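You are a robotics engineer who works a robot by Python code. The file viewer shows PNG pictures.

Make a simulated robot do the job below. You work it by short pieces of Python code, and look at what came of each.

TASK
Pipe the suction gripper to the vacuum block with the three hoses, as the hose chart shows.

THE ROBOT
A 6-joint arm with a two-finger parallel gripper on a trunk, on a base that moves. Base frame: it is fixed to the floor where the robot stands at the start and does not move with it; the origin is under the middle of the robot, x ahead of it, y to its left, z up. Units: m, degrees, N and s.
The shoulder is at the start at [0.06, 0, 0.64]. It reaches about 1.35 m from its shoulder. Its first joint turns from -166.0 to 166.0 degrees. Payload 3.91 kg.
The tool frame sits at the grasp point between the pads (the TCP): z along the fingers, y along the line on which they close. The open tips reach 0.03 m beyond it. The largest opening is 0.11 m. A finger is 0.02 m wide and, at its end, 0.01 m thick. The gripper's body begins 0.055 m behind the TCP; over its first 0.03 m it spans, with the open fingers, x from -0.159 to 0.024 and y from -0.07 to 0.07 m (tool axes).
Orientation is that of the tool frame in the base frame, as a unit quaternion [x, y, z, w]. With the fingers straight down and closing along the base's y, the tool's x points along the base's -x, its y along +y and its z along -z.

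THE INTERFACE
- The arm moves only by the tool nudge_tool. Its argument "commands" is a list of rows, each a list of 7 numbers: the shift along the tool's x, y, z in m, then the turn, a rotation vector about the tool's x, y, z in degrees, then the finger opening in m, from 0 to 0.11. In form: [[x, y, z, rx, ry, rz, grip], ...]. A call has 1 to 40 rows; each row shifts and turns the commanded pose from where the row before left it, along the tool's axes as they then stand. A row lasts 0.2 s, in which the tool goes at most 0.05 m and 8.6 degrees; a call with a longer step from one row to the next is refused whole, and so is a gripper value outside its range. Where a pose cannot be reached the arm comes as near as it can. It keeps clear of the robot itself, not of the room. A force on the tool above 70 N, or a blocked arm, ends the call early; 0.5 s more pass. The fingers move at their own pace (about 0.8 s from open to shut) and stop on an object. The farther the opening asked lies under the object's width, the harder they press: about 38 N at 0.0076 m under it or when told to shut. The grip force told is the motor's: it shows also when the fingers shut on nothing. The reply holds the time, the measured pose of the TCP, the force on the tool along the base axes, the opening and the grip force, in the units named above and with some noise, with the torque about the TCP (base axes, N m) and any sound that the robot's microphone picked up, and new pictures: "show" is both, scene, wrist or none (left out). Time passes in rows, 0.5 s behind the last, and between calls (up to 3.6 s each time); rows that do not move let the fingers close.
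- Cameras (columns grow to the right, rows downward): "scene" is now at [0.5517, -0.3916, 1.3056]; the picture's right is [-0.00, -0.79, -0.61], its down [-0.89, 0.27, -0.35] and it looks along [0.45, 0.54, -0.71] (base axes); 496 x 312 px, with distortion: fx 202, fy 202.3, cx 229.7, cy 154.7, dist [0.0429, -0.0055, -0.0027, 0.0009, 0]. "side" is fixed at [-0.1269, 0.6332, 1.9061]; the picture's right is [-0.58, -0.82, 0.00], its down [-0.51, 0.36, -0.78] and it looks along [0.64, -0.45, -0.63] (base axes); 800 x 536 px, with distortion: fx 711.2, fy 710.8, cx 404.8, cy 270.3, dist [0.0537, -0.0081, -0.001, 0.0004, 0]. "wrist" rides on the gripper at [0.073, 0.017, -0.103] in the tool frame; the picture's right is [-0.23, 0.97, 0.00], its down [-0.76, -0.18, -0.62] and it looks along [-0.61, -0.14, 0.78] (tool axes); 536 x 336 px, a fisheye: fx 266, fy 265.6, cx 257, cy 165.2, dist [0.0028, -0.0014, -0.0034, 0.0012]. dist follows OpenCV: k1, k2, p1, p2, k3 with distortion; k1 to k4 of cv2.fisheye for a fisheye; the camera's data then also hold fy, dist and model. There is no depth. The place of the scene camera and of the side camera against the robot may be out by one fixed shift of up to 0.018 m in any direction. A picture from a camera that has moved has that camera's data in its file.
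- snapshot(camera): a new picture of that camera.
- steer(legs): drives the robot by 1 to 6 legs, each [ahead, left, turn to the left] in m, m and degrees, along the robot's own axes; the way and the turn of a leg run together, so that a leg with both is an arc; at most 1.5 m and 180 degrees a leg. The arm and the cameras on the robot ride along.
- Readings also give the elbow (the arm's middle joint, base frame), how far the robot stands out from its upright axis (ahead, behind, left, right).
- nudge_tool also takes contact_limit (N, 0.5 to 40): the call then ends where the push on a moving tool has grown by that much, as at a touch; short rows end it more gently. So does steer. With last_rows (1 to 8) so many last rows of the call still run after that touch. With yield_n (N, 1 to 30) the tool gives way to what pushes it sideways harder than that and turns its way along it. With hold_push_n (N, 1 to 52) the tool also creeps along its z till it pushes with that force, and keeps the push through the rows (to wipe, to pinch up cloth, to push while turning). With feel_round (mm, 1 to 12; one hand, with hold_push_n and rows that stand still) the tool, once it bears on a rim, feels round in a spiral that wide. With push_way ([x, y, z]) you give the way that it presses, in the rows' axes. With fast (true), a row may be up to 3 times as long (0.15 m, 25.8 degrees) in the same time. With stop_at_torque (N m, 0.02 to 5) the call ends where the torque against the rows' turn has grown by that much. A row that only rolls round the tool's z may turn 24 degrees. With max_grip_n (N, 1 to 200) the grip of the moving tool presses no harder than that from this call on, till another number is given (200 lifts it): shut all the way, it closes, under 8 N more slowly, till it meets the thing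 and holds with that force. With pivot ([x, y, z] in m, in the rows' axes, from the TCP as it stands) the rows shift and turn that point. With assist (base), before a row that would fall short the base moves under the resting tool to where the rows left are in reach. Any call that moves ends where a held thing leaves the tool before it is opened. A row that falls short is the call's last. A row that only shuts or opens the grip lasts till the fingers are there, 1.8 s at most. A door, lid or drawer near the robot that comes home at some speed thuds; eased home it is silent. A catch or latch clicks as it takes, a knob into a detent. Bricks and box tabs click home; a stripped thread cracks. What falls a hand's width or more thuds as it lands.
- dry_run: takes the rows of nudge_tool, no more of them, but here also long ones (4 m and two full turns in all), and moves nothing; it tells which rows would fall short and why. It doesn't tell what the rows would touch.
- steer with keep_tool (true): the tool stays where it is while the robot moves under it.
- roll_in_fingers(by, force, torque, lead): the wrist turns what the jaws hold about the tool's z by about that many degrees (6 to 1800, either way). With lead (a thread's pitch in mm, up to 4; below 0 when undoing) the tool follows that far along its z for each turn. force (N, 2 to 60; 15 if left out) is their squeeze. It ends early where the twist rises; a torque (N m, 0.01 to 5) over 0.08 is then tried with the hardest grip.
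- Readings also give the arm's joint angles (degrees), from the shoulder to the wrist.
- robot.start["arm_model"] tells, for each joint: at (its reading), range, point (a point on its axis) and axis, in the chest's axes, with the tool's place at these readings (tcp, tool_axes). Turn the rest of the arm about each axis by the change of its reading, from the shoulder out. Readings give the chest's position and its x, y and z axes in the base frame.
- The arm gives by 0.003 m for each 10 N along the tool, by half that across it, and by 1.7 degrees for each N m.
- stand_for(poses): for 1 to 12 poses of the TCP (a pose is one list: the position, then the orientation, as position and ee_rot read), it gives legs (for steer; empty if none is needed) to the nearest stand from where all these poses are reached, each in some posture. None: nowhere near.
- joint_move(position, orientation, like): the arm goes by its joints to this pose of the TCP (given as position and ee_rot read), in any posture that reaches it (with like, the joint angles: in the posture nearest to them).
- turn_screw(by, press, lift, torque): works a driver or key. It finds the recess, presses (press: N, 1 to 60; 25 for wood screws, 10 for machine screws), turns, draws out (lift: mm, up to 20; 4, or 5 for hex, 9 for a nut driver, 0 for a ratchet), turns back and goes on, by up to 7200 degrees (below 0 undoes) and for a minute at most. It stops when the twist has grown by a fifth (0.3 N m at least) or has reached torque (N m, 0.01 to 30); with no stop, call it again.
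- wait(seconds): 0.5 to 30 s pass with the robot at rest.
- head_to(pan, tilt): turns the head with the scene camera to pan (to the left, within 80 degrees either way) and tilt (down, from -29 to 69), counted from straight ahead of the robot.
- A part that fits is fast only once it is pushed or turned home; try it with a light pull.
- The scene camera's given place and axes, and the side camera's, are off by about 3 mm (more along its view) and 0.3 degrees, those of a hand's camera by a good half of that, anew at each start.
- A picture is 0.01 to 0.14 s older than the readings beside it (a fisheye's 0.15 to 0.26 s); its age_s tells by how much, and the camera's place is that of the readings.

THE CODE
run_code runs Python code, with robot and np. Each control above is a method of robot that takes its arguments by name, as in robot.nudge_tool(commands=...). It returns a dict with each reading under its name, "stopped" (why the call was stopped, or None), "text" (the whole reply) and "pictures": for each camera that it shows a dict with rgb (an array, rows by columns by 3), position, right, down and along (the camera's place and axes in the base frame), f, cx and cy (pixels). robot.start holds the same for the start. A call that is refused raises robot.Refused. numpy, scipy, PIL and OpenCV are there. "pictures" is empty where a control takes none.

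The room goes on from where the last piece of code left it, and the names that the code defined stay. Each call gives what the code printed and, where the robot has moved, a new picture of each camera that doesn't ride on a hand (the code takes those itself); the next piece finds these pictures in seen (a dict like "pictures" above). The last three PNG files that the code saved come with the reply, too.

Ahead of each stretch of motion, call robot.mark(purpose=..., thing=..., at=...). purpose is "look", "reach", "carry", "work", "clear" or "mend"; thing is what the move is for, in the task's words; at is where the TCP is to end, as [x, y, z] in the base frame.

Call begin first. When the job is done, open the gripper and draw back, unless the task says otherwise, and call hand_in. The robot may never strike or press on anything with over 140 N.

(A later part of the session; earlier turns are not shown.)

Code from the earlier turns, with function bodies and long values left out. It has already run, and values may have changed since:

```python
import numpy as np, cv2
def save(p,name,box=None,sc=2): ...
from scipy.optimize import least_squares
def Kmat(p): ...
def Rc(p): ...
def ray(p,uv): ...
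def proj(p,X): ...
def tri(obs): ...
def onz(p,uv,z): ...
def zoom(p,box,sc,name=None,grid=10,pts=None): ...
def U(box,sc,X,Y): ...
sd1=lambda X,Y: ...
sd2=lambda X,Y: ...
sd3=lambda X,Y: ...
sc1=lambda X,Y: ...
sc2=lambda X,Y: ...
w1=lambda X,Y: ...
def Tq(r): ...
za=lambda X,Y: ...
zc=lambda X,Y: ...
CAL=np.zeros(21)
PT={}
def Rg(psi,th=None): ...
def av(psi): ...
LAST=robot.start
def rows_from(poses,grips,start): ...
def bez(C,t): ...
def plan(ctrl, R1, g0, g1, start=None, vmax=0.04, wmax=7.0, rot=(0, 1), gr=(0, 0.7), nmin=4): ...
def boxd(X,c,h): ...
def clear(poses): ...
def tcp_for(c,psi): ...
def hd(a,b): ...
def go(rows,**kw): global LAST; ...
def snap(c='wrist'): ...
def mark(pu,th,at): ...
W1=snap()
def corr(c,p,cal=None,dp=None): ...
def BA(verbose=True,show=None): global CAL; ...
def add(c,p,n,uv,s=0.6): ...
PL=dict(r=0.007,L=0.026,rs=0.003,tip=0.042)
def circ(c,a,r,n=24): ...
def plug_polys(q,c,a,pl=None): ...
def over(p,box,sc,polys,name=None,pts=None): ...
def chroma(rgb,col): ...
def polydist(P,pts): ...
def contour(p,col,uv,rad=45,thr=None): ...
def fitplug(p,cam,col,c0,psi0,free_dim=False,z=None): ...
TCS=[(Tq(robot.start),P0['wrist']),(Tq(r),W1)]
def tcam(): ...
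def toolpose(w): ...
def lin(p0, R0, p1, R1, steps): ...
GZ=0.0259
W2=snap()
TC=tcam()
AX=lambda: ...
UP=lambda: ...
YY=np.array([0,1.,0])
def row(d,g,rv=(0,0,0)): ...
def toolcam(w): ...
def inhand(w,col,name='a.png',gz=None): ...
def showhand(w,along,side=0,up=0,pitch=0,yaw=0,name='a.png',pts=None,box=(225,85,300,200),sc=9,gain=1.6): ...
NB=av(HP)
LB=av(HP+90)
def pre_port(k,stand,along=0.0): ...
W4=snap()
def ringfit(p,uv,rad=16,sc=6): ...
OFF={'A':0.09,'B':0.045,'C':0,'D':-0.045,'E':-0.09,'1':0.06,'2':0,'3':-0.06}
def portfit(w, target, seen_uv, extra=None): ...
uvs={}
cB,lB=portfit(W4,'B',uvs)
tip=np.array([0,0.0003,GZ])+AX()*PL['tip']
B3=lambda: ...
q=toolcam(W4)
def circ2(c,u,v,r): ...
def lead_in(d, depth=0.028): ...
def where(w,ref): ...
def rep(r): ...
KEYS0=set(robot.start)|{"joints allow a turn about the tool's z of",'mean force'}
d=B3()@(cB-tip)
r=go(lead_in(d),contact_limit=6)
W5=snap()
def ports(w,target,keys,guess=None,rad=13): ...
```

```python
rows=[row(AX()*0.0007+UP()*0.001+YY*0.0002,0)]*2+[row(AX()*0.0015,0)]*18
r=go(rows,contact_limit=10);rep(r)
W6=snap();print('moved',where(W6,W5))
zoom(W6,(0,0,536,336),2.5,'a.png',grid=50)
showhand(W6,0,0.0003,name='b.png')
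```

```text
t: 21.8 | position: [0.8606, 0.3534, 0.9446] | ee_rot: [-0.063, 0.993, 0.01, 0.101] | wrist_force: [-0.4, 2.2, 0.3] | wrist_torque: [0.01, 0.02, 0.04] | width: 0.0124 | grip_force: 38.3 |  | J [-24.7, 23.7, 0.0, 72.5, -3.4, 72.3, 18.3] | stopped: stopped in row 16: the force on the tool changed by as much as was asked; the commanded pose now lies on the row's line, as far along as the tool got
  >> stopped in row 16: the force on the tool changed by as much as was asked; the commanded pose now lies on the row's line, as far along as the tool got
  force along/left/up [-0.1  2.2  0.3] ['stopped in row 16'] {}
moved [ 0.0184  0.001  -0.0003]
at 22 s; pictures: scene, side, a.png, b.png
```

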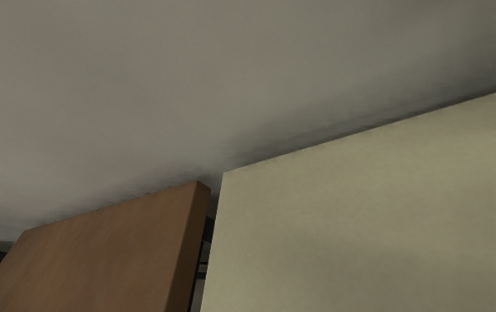

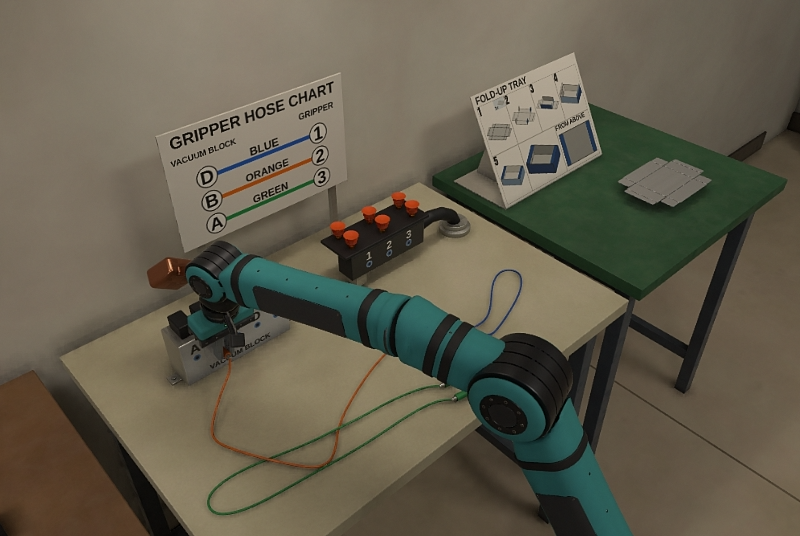

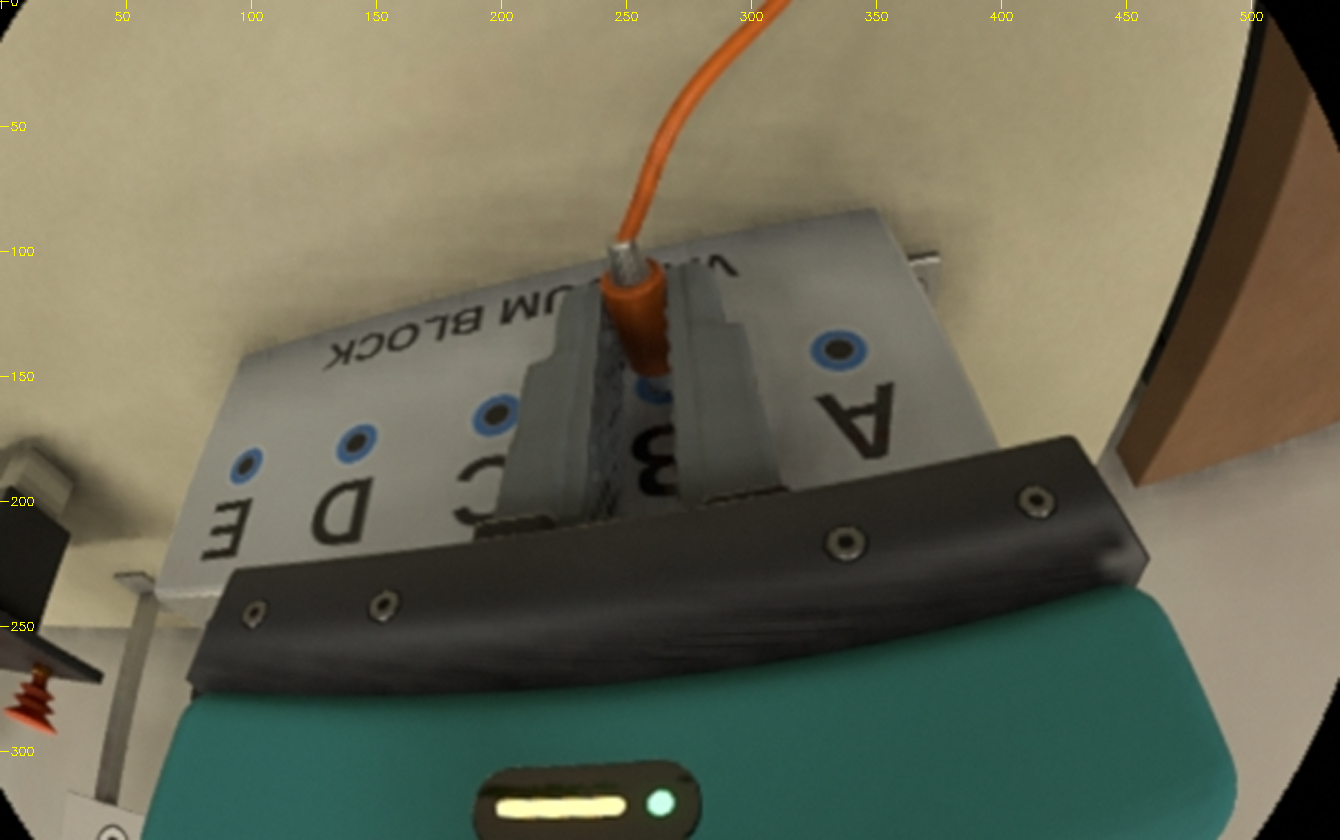

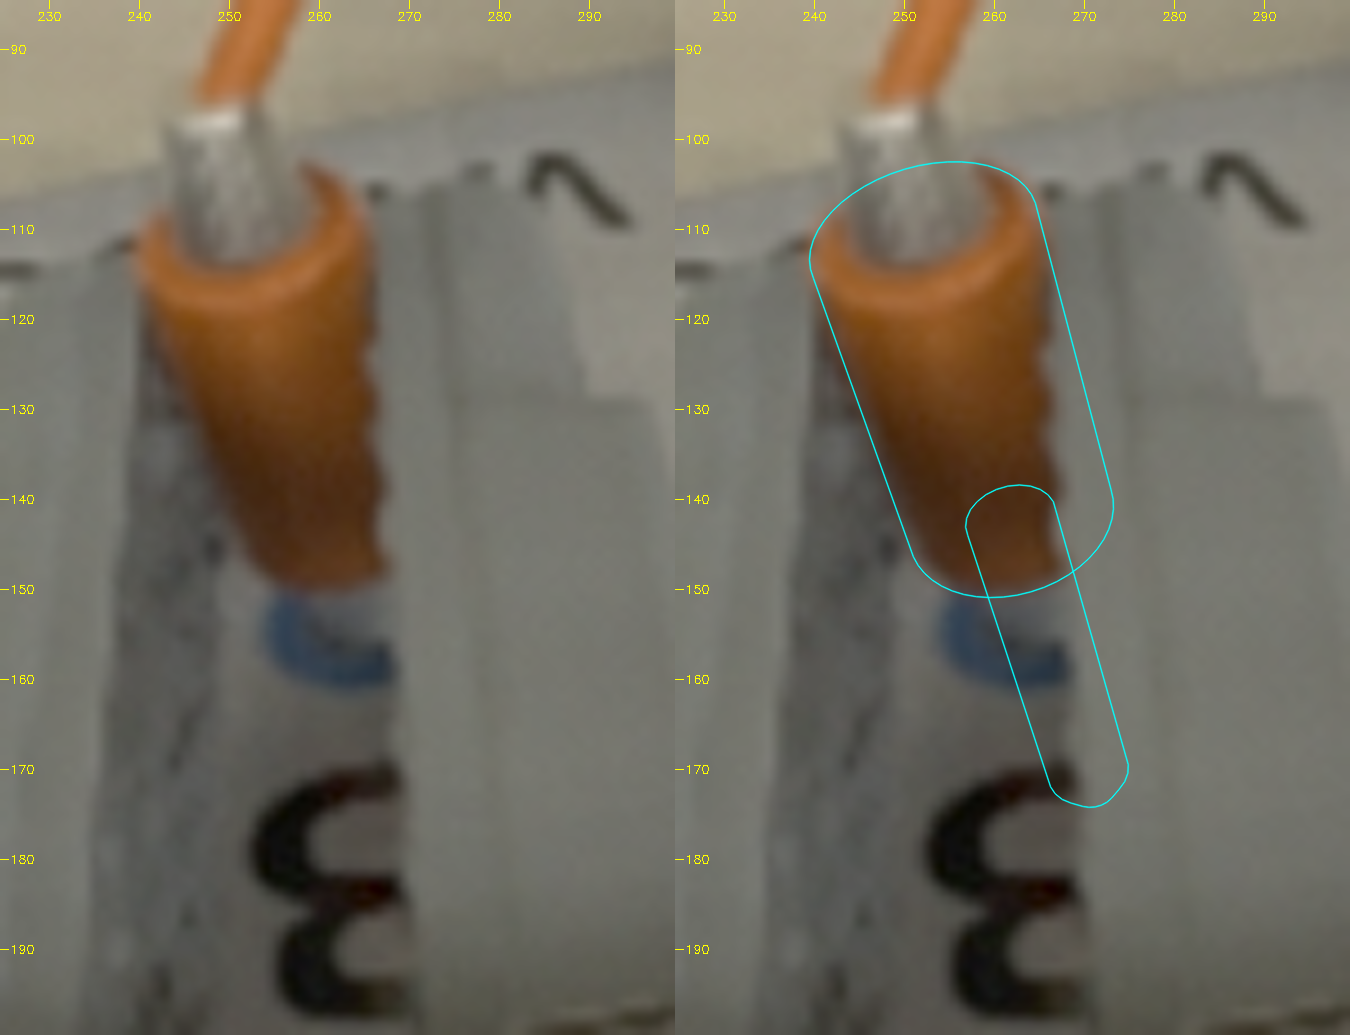

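```python
cB6,lB6,d6=ports(W6,'B','ADE',{'A':(335.5,140),'D':(142.5,177),'E':(98.5,186)},15)
print(r['text'])
```

```text
res px [ 0.01  0.   -0.04  0.    0.02 -0.01] yaw,roll [ 0.1449 -0.058 ] sd [0.0004 0.0001 0.0003] base [0.8908 0.3577 0.9165]
port - tip (along, left, up) [-0.0169 -0.0006 -0.0029]
t: 21.8
position: [0.8606, 0.3534, 0.9446]
ee_rot: [-0.063, 0.993, 0.01, 0.101]
wrist_force: [-0.4, 2.2, 0.3]
wrist_torque: [0.01, 0.02, 0.04]
width: 0.0124
grip_force: 38.3
joint angles: [-24.7, 23.7, 0.0, 72.5, -3.4, 72.3, 18.3]
elbow: [0.3153, 0.1206, 1.1652]
joints allow a turn about the tool's z of: [150.0, -190.0]
robot x, y, heading: [-0.0015, 0.0019, -0.1]
stands out: [1.002, 0.305, 0.439, 0.305]
chest position: [0.0628, 0.001, 0.64]
chest axes: [[1.0, -0.0002, -0.0045], [0.0001, 1.0, -0.0018], [0.0045, 0.0018, 1.0]]
head pan, tilt: [37.4, -26.6]
stopped in row 16: the force on the tool changed by as much as was asked; the commanded pose now lies on the row's line, as far along as the tool got
at 22 s; pictures: none, as the robot has not moved
```

```python
rows=[row(AX()*0.001+YY*0.0003,0)]*2+[row(AX()*0.001,0)]*16
r=go(rows,contact_limit=26);rep(r)
W7=snap();print('moved',where(W7,W6))
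showhand(W7,0,0.0003,name='b.png')
cB7,lB7,d7=ports(W7,'B','ADE',(cB6-AX()*where(W7,W6)[0],lB6),16)
print(r['text'])
```

```text
t: 26.0 | position: [0.8694, 0.3555, 0.9454] | ee_rot: [-0.062, 0.993, 0.008, 0.096] | wrist_force: [-5.9, 1.0, 2.4] | wrist_torque: [0.02, 0.09, 0.05] | width: 0.0124 | grip_force: 37.8 |  | J [-24.4, 25.0, 0.0, 70.6, -3.2, 73.5, 18.0] | stopped: stopped in row 18: the force on the tool changed by as much as was asked; the commanded pose now lies on the row's line, as far along as the tool got
  >> heard: snap
stopped in row 18: the force on the tool changed by as much as was asked; the commanded pose now lies on the row's line, as far along as the tool got
  force along/left/up [-5.7  1.7  2.4] ['heard', 'stopped in row 18'] {}
moved [ 0.0103 -0.0008  0.0008]
res px [ 0.01  0.01 -0.04 -0.02  0.03  0.02] yaw,roll [ 0.0581 -0.0412] sd [0.0003 0.0001 0.0003] base [0.8913 0.357  0.9174]
port - tip (along, left, up) [-0.0268 -0.0005 -0.003 ]
t: 26.0
position: [0.8694, 0.3555, 0.9454]
ee_rot: [-0.062, 0.993, 0.008, 0.096]
wrist_force: [-5.9, 1.0, 2.4]
wrist_torque: [0.02, 0.09, 0.05]
width: 0.0124
grip_force: 37.8
joint angles: [-24.4, 25.0, 0.0, 70.6, -3.2, 73.5, 18.0]
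elbow: [0.3273, 0.1217, 1.16]
joints allow a turn about the tool's z of: [150.0, -190.0]
robot x, y, heading: [-0.0013, 0.002, -0.1]
stands out: [1.013, 0.305, 0.441, 0.305]
chest position: [0.0627, 0.0011, 0.64]
chest axes: [[1.0, -0.0002, -0.0041], [0.0002, 1.0, -0.0017], [0.0041, 0.0017, 1.0]]
head pan, tilt: [37.4, -26.6]
heard: snap
stopped in row 18: the force on the tool changed by as much as was asked; the commanded pose now lies on the row's line, as far along as the tool got
at 26 s; pictures: scene, side, b.png
```

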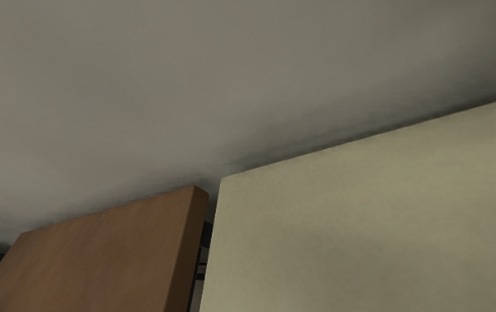

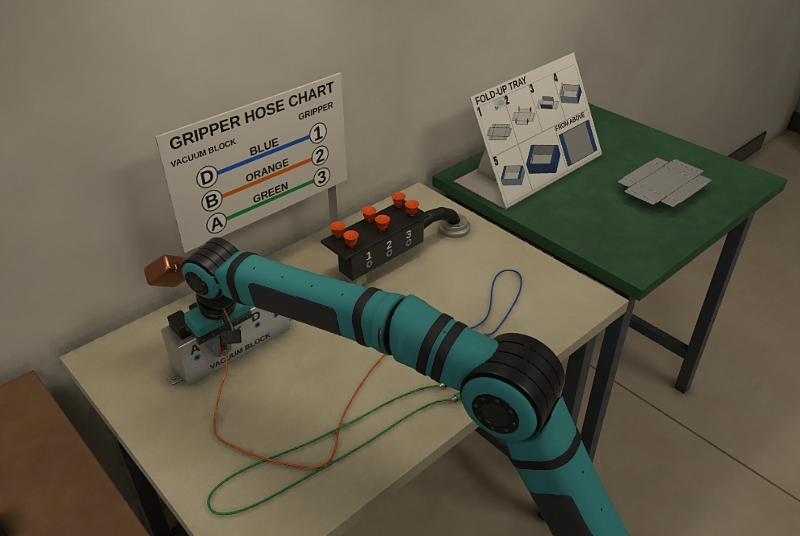

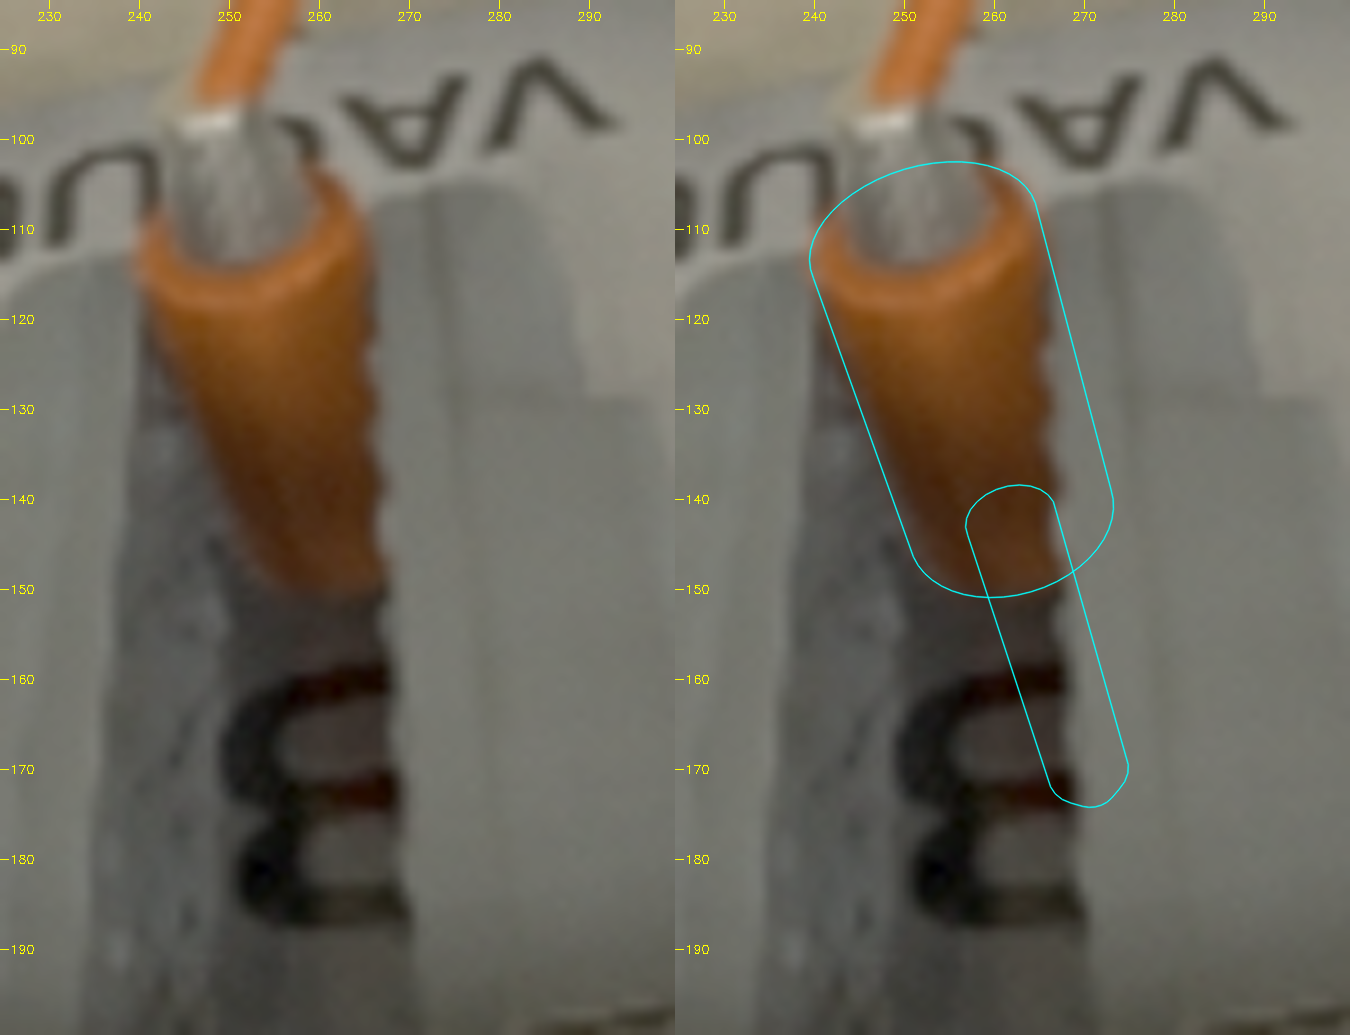

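```python
r=go([row(-AX()*0.0011,0)]*3+[row((0,0,0),0)]*2);rep(r)
W8=snap();print('moved',where(W8,W7))
cB8,lB8,d8=ports(W8,'B','ADE',(cB7,lB7),16)
save(seen['side'],'a.png',(130,170,550,536),2.5)
```

```text
t: 27.2 | position: [0.8699, 0.3549, 0.9441] | ee_rot: [-0.064, 0.992, 0.006, 0.105] | wrist_force: [6.9, 3.0, -0.1] | mean force: [6.58, 3.55, -0.62] | wrist_torque: [0.09, -0.13, 0.07] | width: 0.0124 | grip_force: 37.9 |  | J [-24.5, 24.4, 0.0, 71.4, -3.8, 72.3, 18.0] | stopped: None
  force along/left/up [ 7.   2.7 -0.6] [] {}
moved [-0.0003  0.0007  0.0002]
res px [ 0.01  0.   -0.05  0.01  0.04 -0.01] yaw,roll [ 0.1572 -0.1153] sd [0.0003 0.0001 0.0003] base [0.8909 0.3576 0.9174]
port - tip (along, left, up) [-0.0268 -0.0004 -0.0027]
at 27 s; pictures: scene, side, a.png
```

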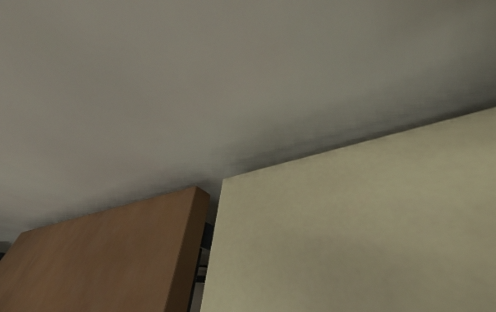

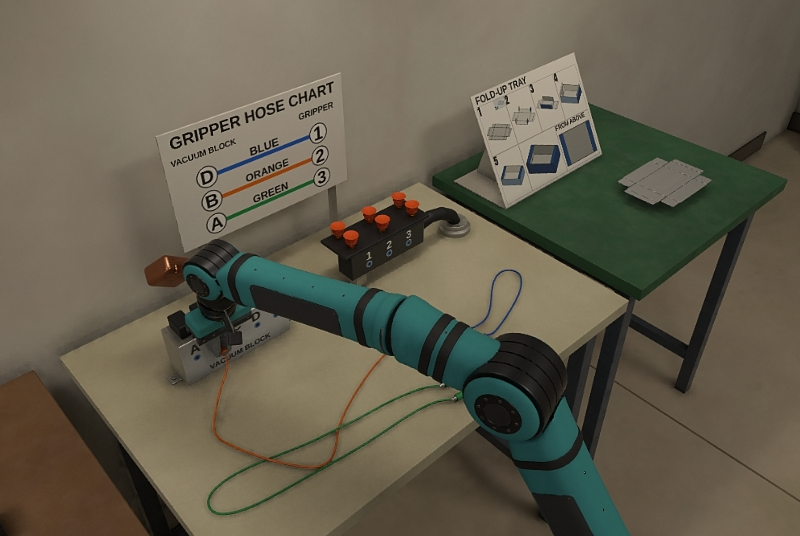

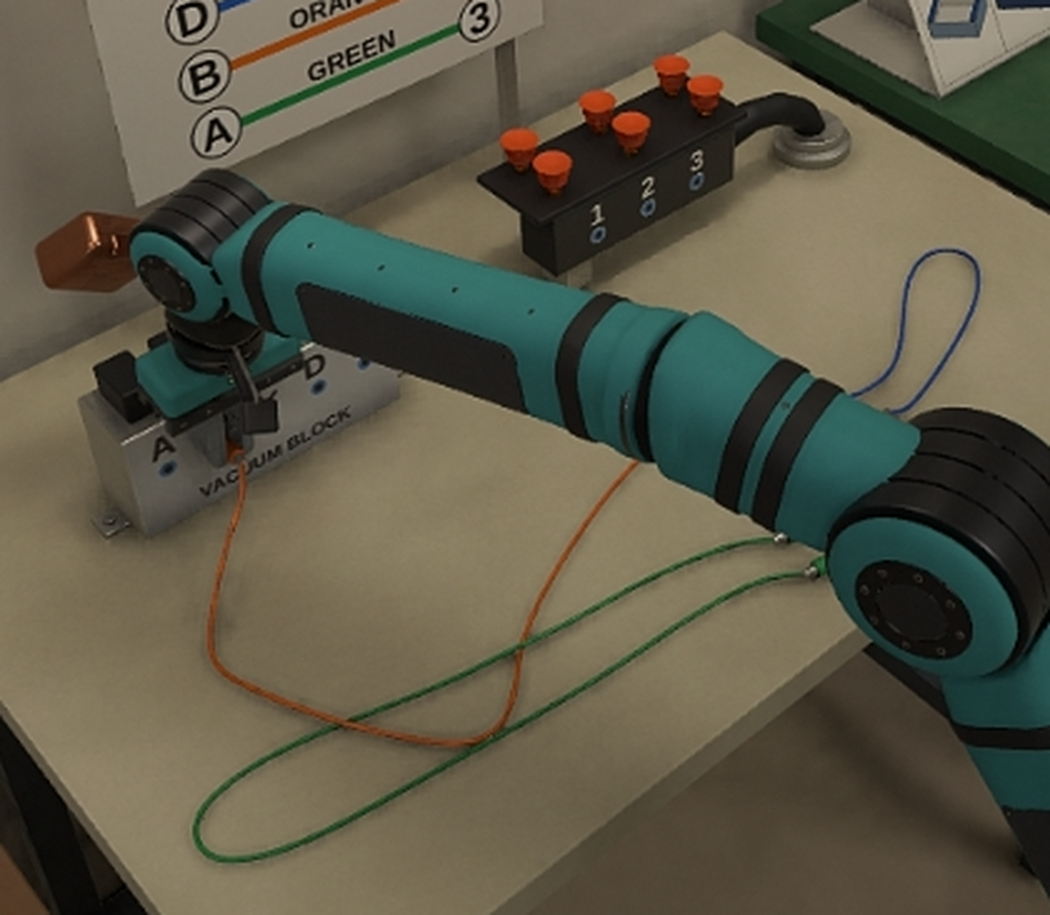

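```python
dv=AX()*(-0.0025)+YY*0.0004+UP()*0.0028
CAL[15:18]+=TC[1].T@dv;print(CAL[15:21])
PL.update(r=0.007,L=0.025,tip=0.0425);tip=np.array([0,0,GZ])+AX()*PL['tip']
cB8,lB8,d8=ports(W8,'B','ADE',(cB7+dv,lB7),16)
showhand(W4,0,0,name='b.png')
p0,R0=toolpose(W8)
Bb=p0+R0@cB8
for k in 'ABCDE': PT[k]=Bb+LB*(OFF[k]-OFF['B'])
for k in '123': PT[k][2]=0.920
ZP=0.867
for k in ['o2','b1','b2']:
    c,psi,_,_=fitplug(W1,'wrist',k[0],PT[k],hd(k,k+'t'),z=ZP);c2,psi2,_,_=fitplug(W2,'wrist',k[0],PT[k],hd(k,k+'t'),z=ZP);print(k,c,psi,c2,psi2)
    if k=='o2': co2=(c+c2)/2
def release(thing,w,opening=0.032):
    p0,R0=toolpose(w)
    u=UP()*0.9-AX()*0.3
    mark('clear',thing,p0+R0@u*0.034)
    return go([row((0,0,0),opening)]+[row(u*s,opening) for s in (0.005,0.010,0.012,0.007)])
r=release('orange hose, first end',W8)
def reach(thing,c,psi,via=None,stand=0.035,opening=0.032,rot=(0.1,0.85),run=True):
    p0,R0=toolpose(snap());pg,Rgr=tcp_for(c,psi);pre=pg+[0,0,stand]
    ctrl=via if via is not None else [p0-NB*0.06+[0,0,0.04],pre+[0,0,0.08]]
    rows,poses=plan(list(ctrl)+[pre],Rgr,LAST['width'],opening,start=(p0,R0),vmax=0.036,rot=rot)
    cl=clear(poses);dr=robot.dry_run(commands=rows)['text'];print(len(rows),cl,dr)
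    assert min(v[0] for v in cl.values())>0.012 and dr.startswith('every row')
    if run:
        mark('reach',thing,pg);return go(rows)
r=reach('orange hose, second end',co2,-65)
W9=snap();TCS.append((Tq(r),W9))
c,psi,_,_=fitplug(W9,'wrist','o',co2,-65,z=ZP);print(c,psi)
over(W9,(130,20,400,220),5,plug_polys(corr('wrist',W9),c,av(psi)),'a.png')
```

```text
[-0.     -0.0009 -0.0024 -0.004   0.0012 -0.0001]
res px [ 0.    0.01 -0.03  0.    0.03 -0.01] yaw,roll [ 0.1377 -0.1342] sd [0.0003 0.0001 0.0003] base [0.8884 0.3577 0.9202]
port - tip (along, left, up) [-0.0299  0.0003  0.    ]
o2 [ 0.7493 -0.0351  0.867 ] -65.2307948038996 [ 0.7516 -0.032   0.867 ] -64.60336338107312
b1 [ 0.6713 -0.0912  0.867 ] 118.5095430150753 [ 0.674  -0.0873  0.867 ] 118.5838909988738
b2 [ 0.6376 -0.1122  0.867 ] 120.98686435886788 [ 0.6404 -0.1082  0.867 ] 119.19777831028941
t: 30.6 | position: [0.8573, 0.3525, 0.9755] | ee_rot: [-0.064, 0.993, 0.006, 0.104] | wrist_force: [-0.6, 0.3, -0.3] | wrist_torque: [0.01, 0.01, 0.02] | width: 0.0315 | grip_force: 0.3 |  | J [-24.8, 23.3, 0.0, 70.1, -3.8, 74.9, 18.1] | stopped: None
18 {'vb': (0.059, 4), 'gr': (0.08, 0), 'chart': (0.076, 0)} every row is in reach
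t: 35.2 | position: [0.7464, -0.0294, 0.9281] | ee_rot: [0.536, 0.838, -0.055, 0.086] | wrist_force: [0.4, 0.5, 0.1] | wrist_torque: [0.0, 0.05, -0.01] | width: 0.0315 | grip_force: 0.1 |  | J [-0.8, 7.4, 0.0, 96.8, -11.4, 71.0, 69.3] | stopped: None
[ 0.7501 -0.0324  0.867 ] -65.23788571703867
at 35 s; pictures: scene, side, b.png, a.png
```

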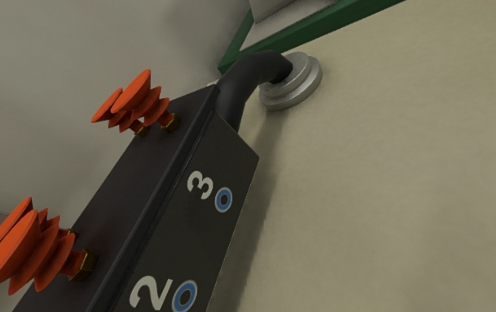

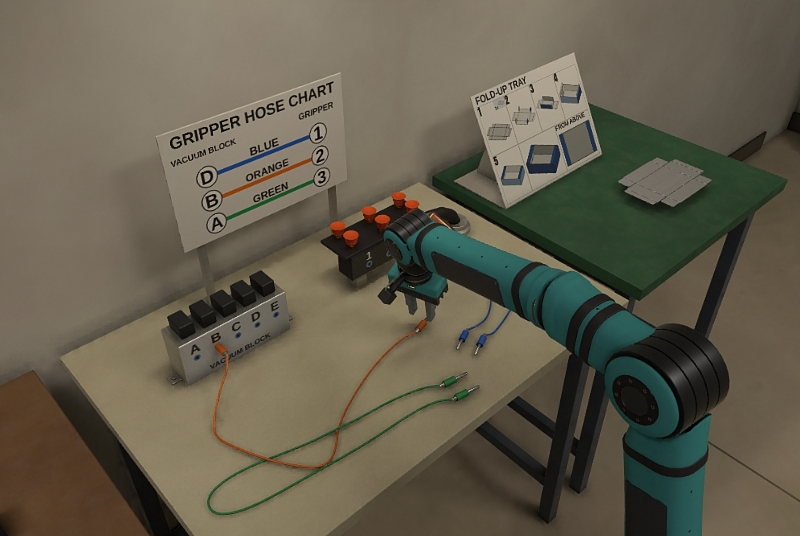

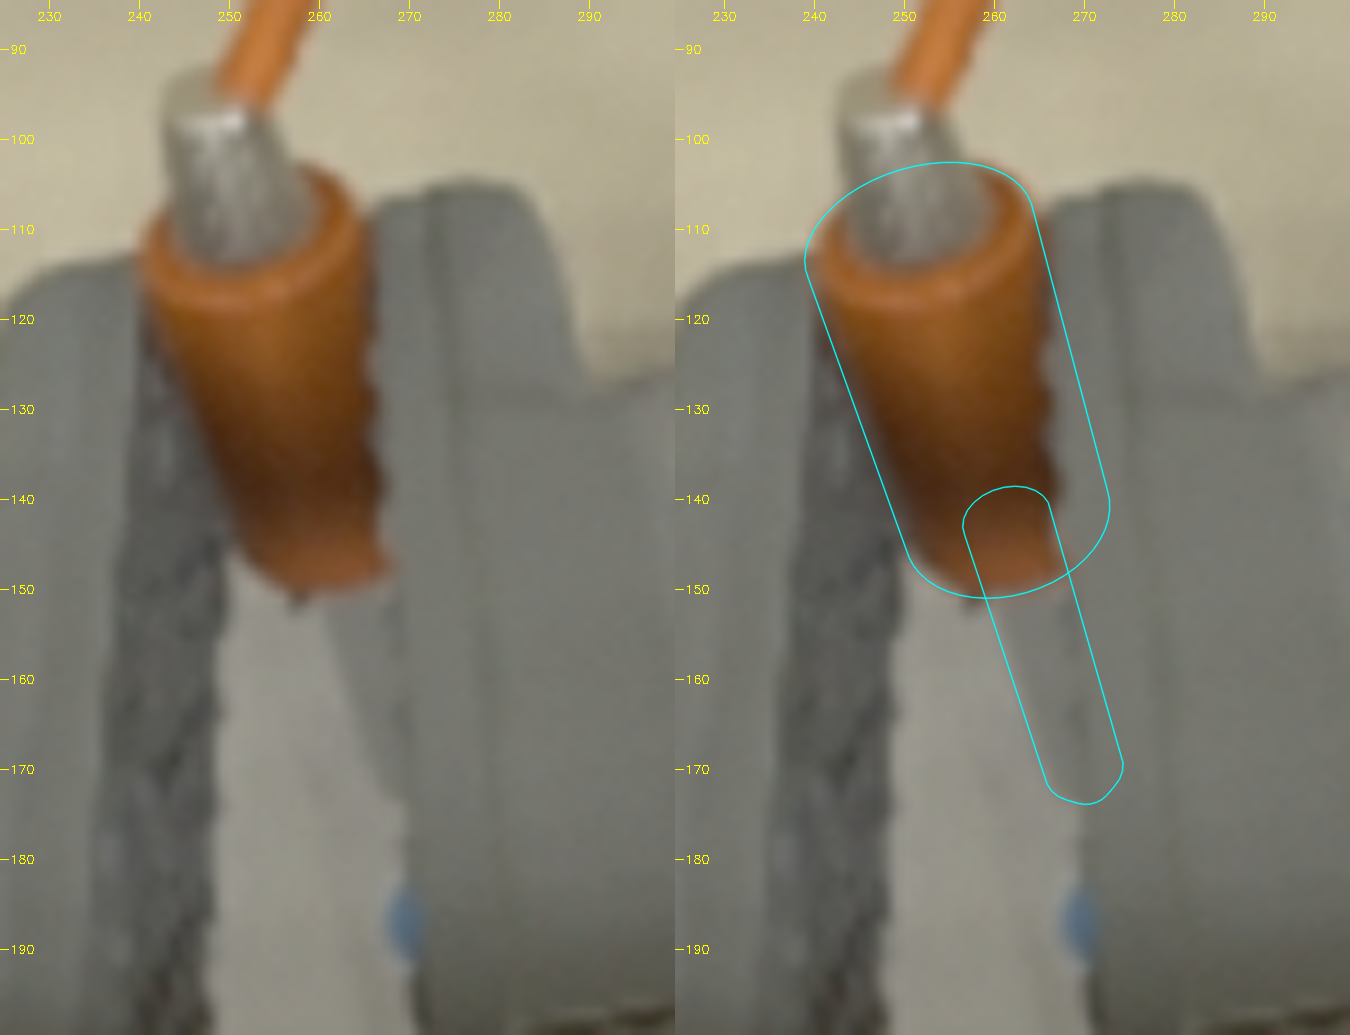

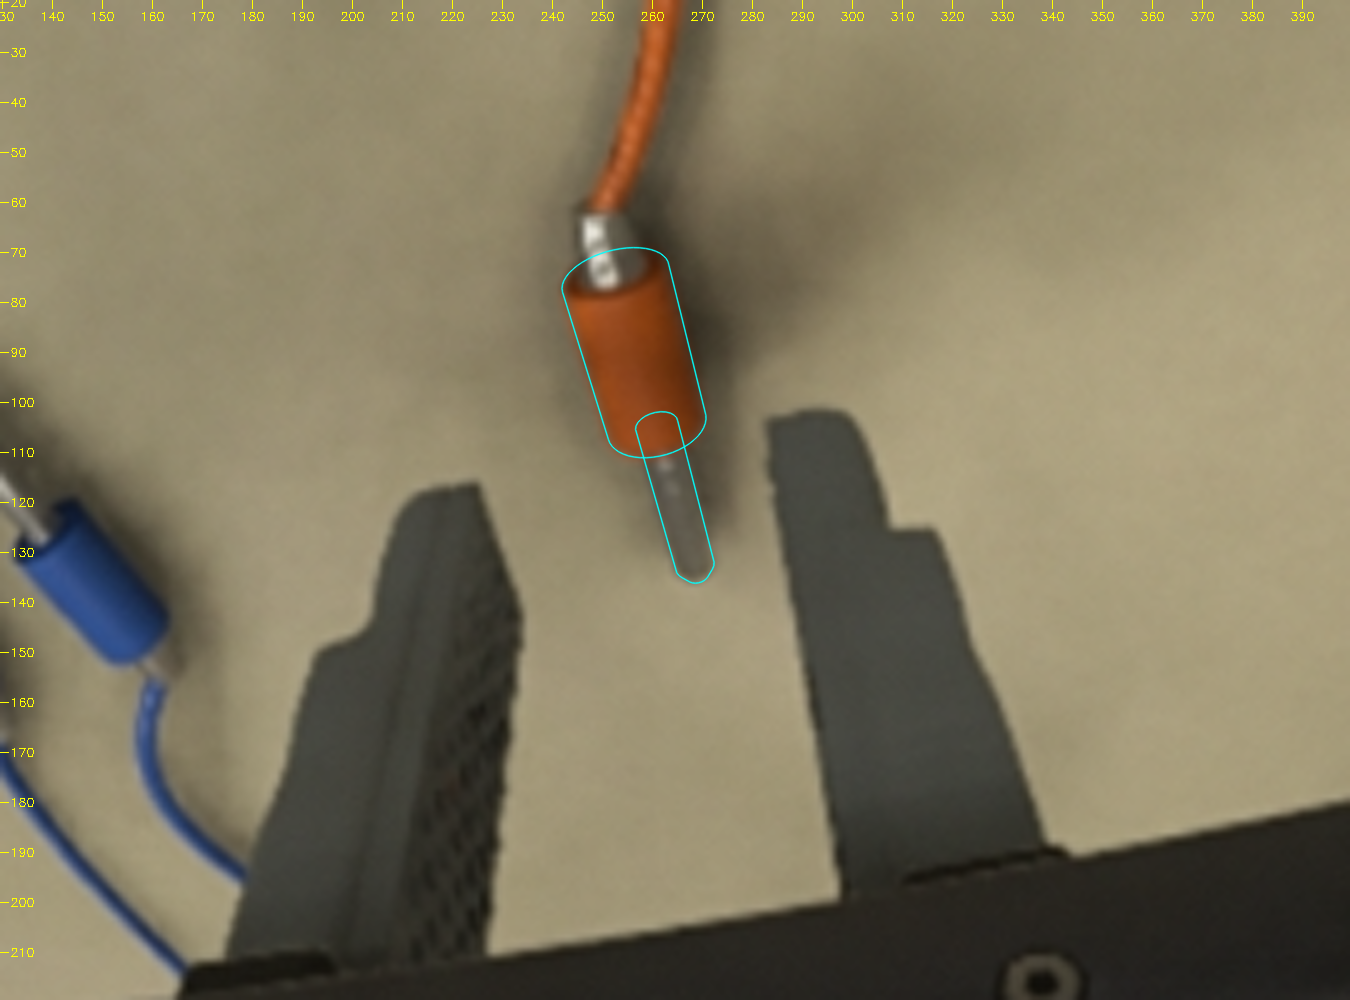

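```python
def grasp(thing,w,c,psi,opening=0.030):
    pg,Rgr=tcp_for(c-av(psi)*0.0005,psi);p0,R0=toolpose(w)
    rows1,poses=plan([pg+[0,0,0.018],pg+[0,0,0.003]],Rgr,opening,opening,start=(p0,R0),vmax=0.006,rot=(0,0.7))
    poses+=[(pg+[0,0,0.003-0.0007*i],Rgr) for i in range(1,12)]
    poses+=[(poses[-1][0]+[0,0,0.0007],Rgr)]
    g=[x[6] for x in rows1]+[opening]*12
    rows=rows_from(poses,g,(p0,R0))+[row((0,0,0),opening),row((0,0,0),0),row((0,0,0),0)]
    mark('reach',thing,pg)
    r=go(rows,contact_limit=2.5,last_rows=4);print([k for k in r if k not in KEYS0],len(rows),'target',pg)
    return r
r=grasp('orange hose, second end',W9,c,psi)
W10=snap();print(toolpose(W10)[0])
showhand(W10,0.0005,0.0002,name='b.png');
```

```text
t: 41.1 | position: [0.7492, -0.0263, 0.8914] | ee_rot: [0.535, 0.838, -0.057, 0.09] | wrist_force: [-0.4, -0.2, 0.3] | mean force: [0.07, 0.02, 0.09] | wrist_torque: [0.0, -0.01, 0.0] | width: 0.0129 | grip_force: 38.1 |  | J [-1.0, 8.3, 0.0, 99.6, -12.1, 67.4, 70.4] | stopped: None
['a touch in row 19; it went on from row 22'] 25 target [ 0.7476 -0.027   0.8923]
[ 0.7477 -0.0277  0.8928]
at 41 s; pictures: scene, side, b.png
```

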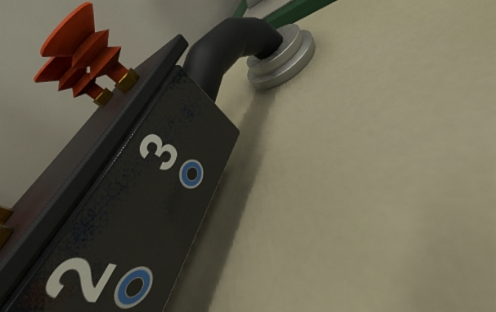

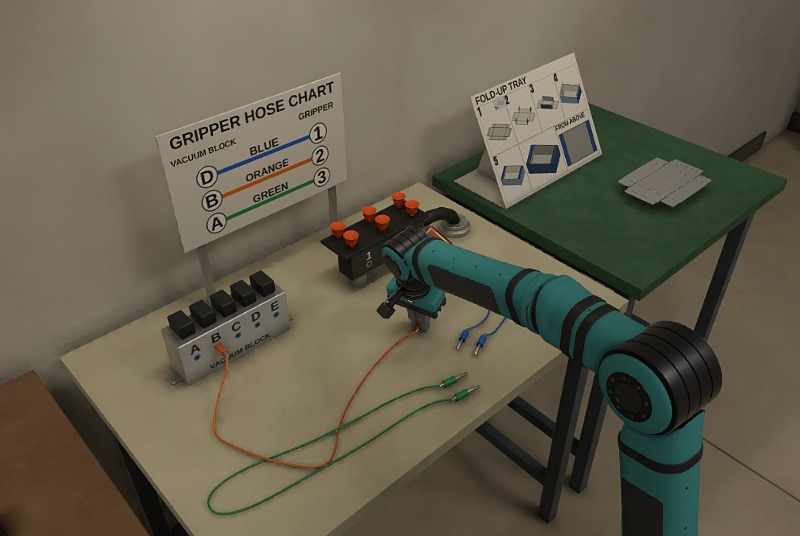

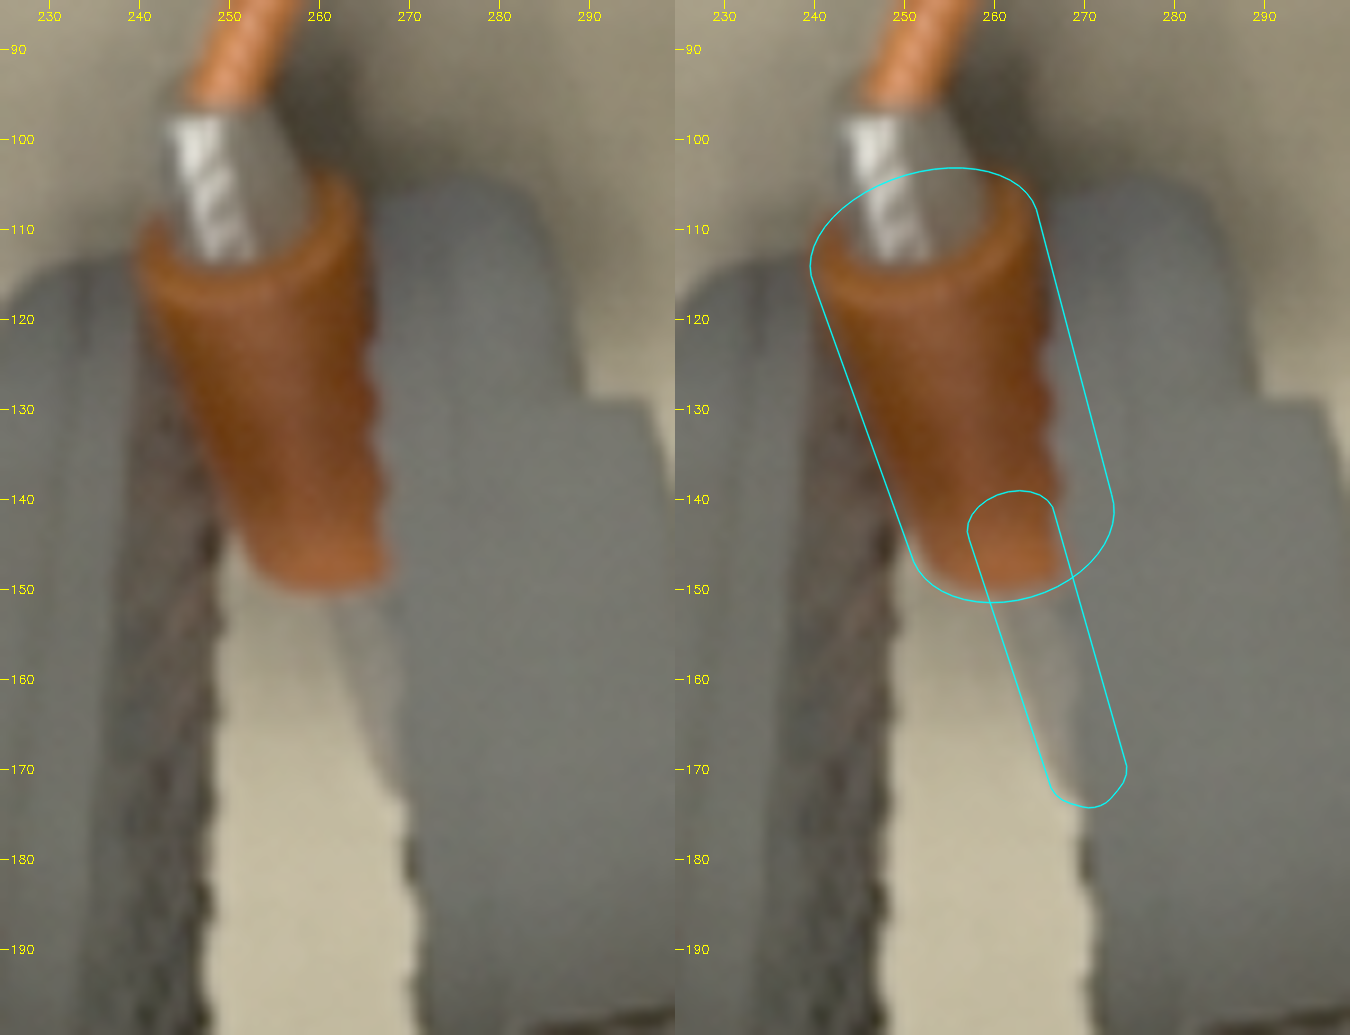

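```python
for k in '123': PT[k]=np.array([0.9445,-0.0848,0.920])+LB*OFF[k]
def carry(thing,k,w,via,rot=(0.15,0.85),stand=0.012,along=0.0,vmax=0.026,run=True,minc=0.012):
    p0,R0=toolpose(w);pp,Rp=pre_port(k,stand,along)
    rows,poses=plan(via(p0,pp)+[pp],Rp,0,0,start=(p0,R0),vmax=vmax,wmax=6,rot=rot)
    cl=clear(poses);dr=robot.dry_run(commands=rows)['text'];print(len(rows),cl,dr)
    assert min(v[0] for v in cl.values())>minc and dr.startswith('every row')
    if run:
        mark('carry',thing,pp+NB*(stand+0.03));return go(rows)
    return poses
r=carry('orange hose, second end, to port 2','2',W10,lambda p0,pp:[p0+[0,0,0.085],pp-NB*0.075+[0,0,0.025]])
W11=snap();TCS.append((Tq(r),W11))
zoom(W11,(0,0,536,336),2.5,'a.png',grid=50,pts=proj(corr('wrist',W11),[PT[k] for k in '123']))
showhand(W11,0,0.0002,name='b.png');
```

```text
20 {'vb': (0.195, 2), 'gr': (0.023, 0), 'chart': (0.07, 0)} every row is in reach
t: 45.9 | position: [0.8854, -0.093, 0.9452] | ee_rot: [-0.059, 0.993, 0.008, 0.103] | wrist_force: [0.4, 0.3, 0.0] | wrist_torque: [-0.01, 0.01, 0.01] | width: 0.0128 | grip_force: 37.9 |  | J [7.2, 19.0, 0.0, 79.6, 3.3, 69.8, -14.9] | stopped: None
at 46 s; pictures: scene, side, a.png, b.png
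```

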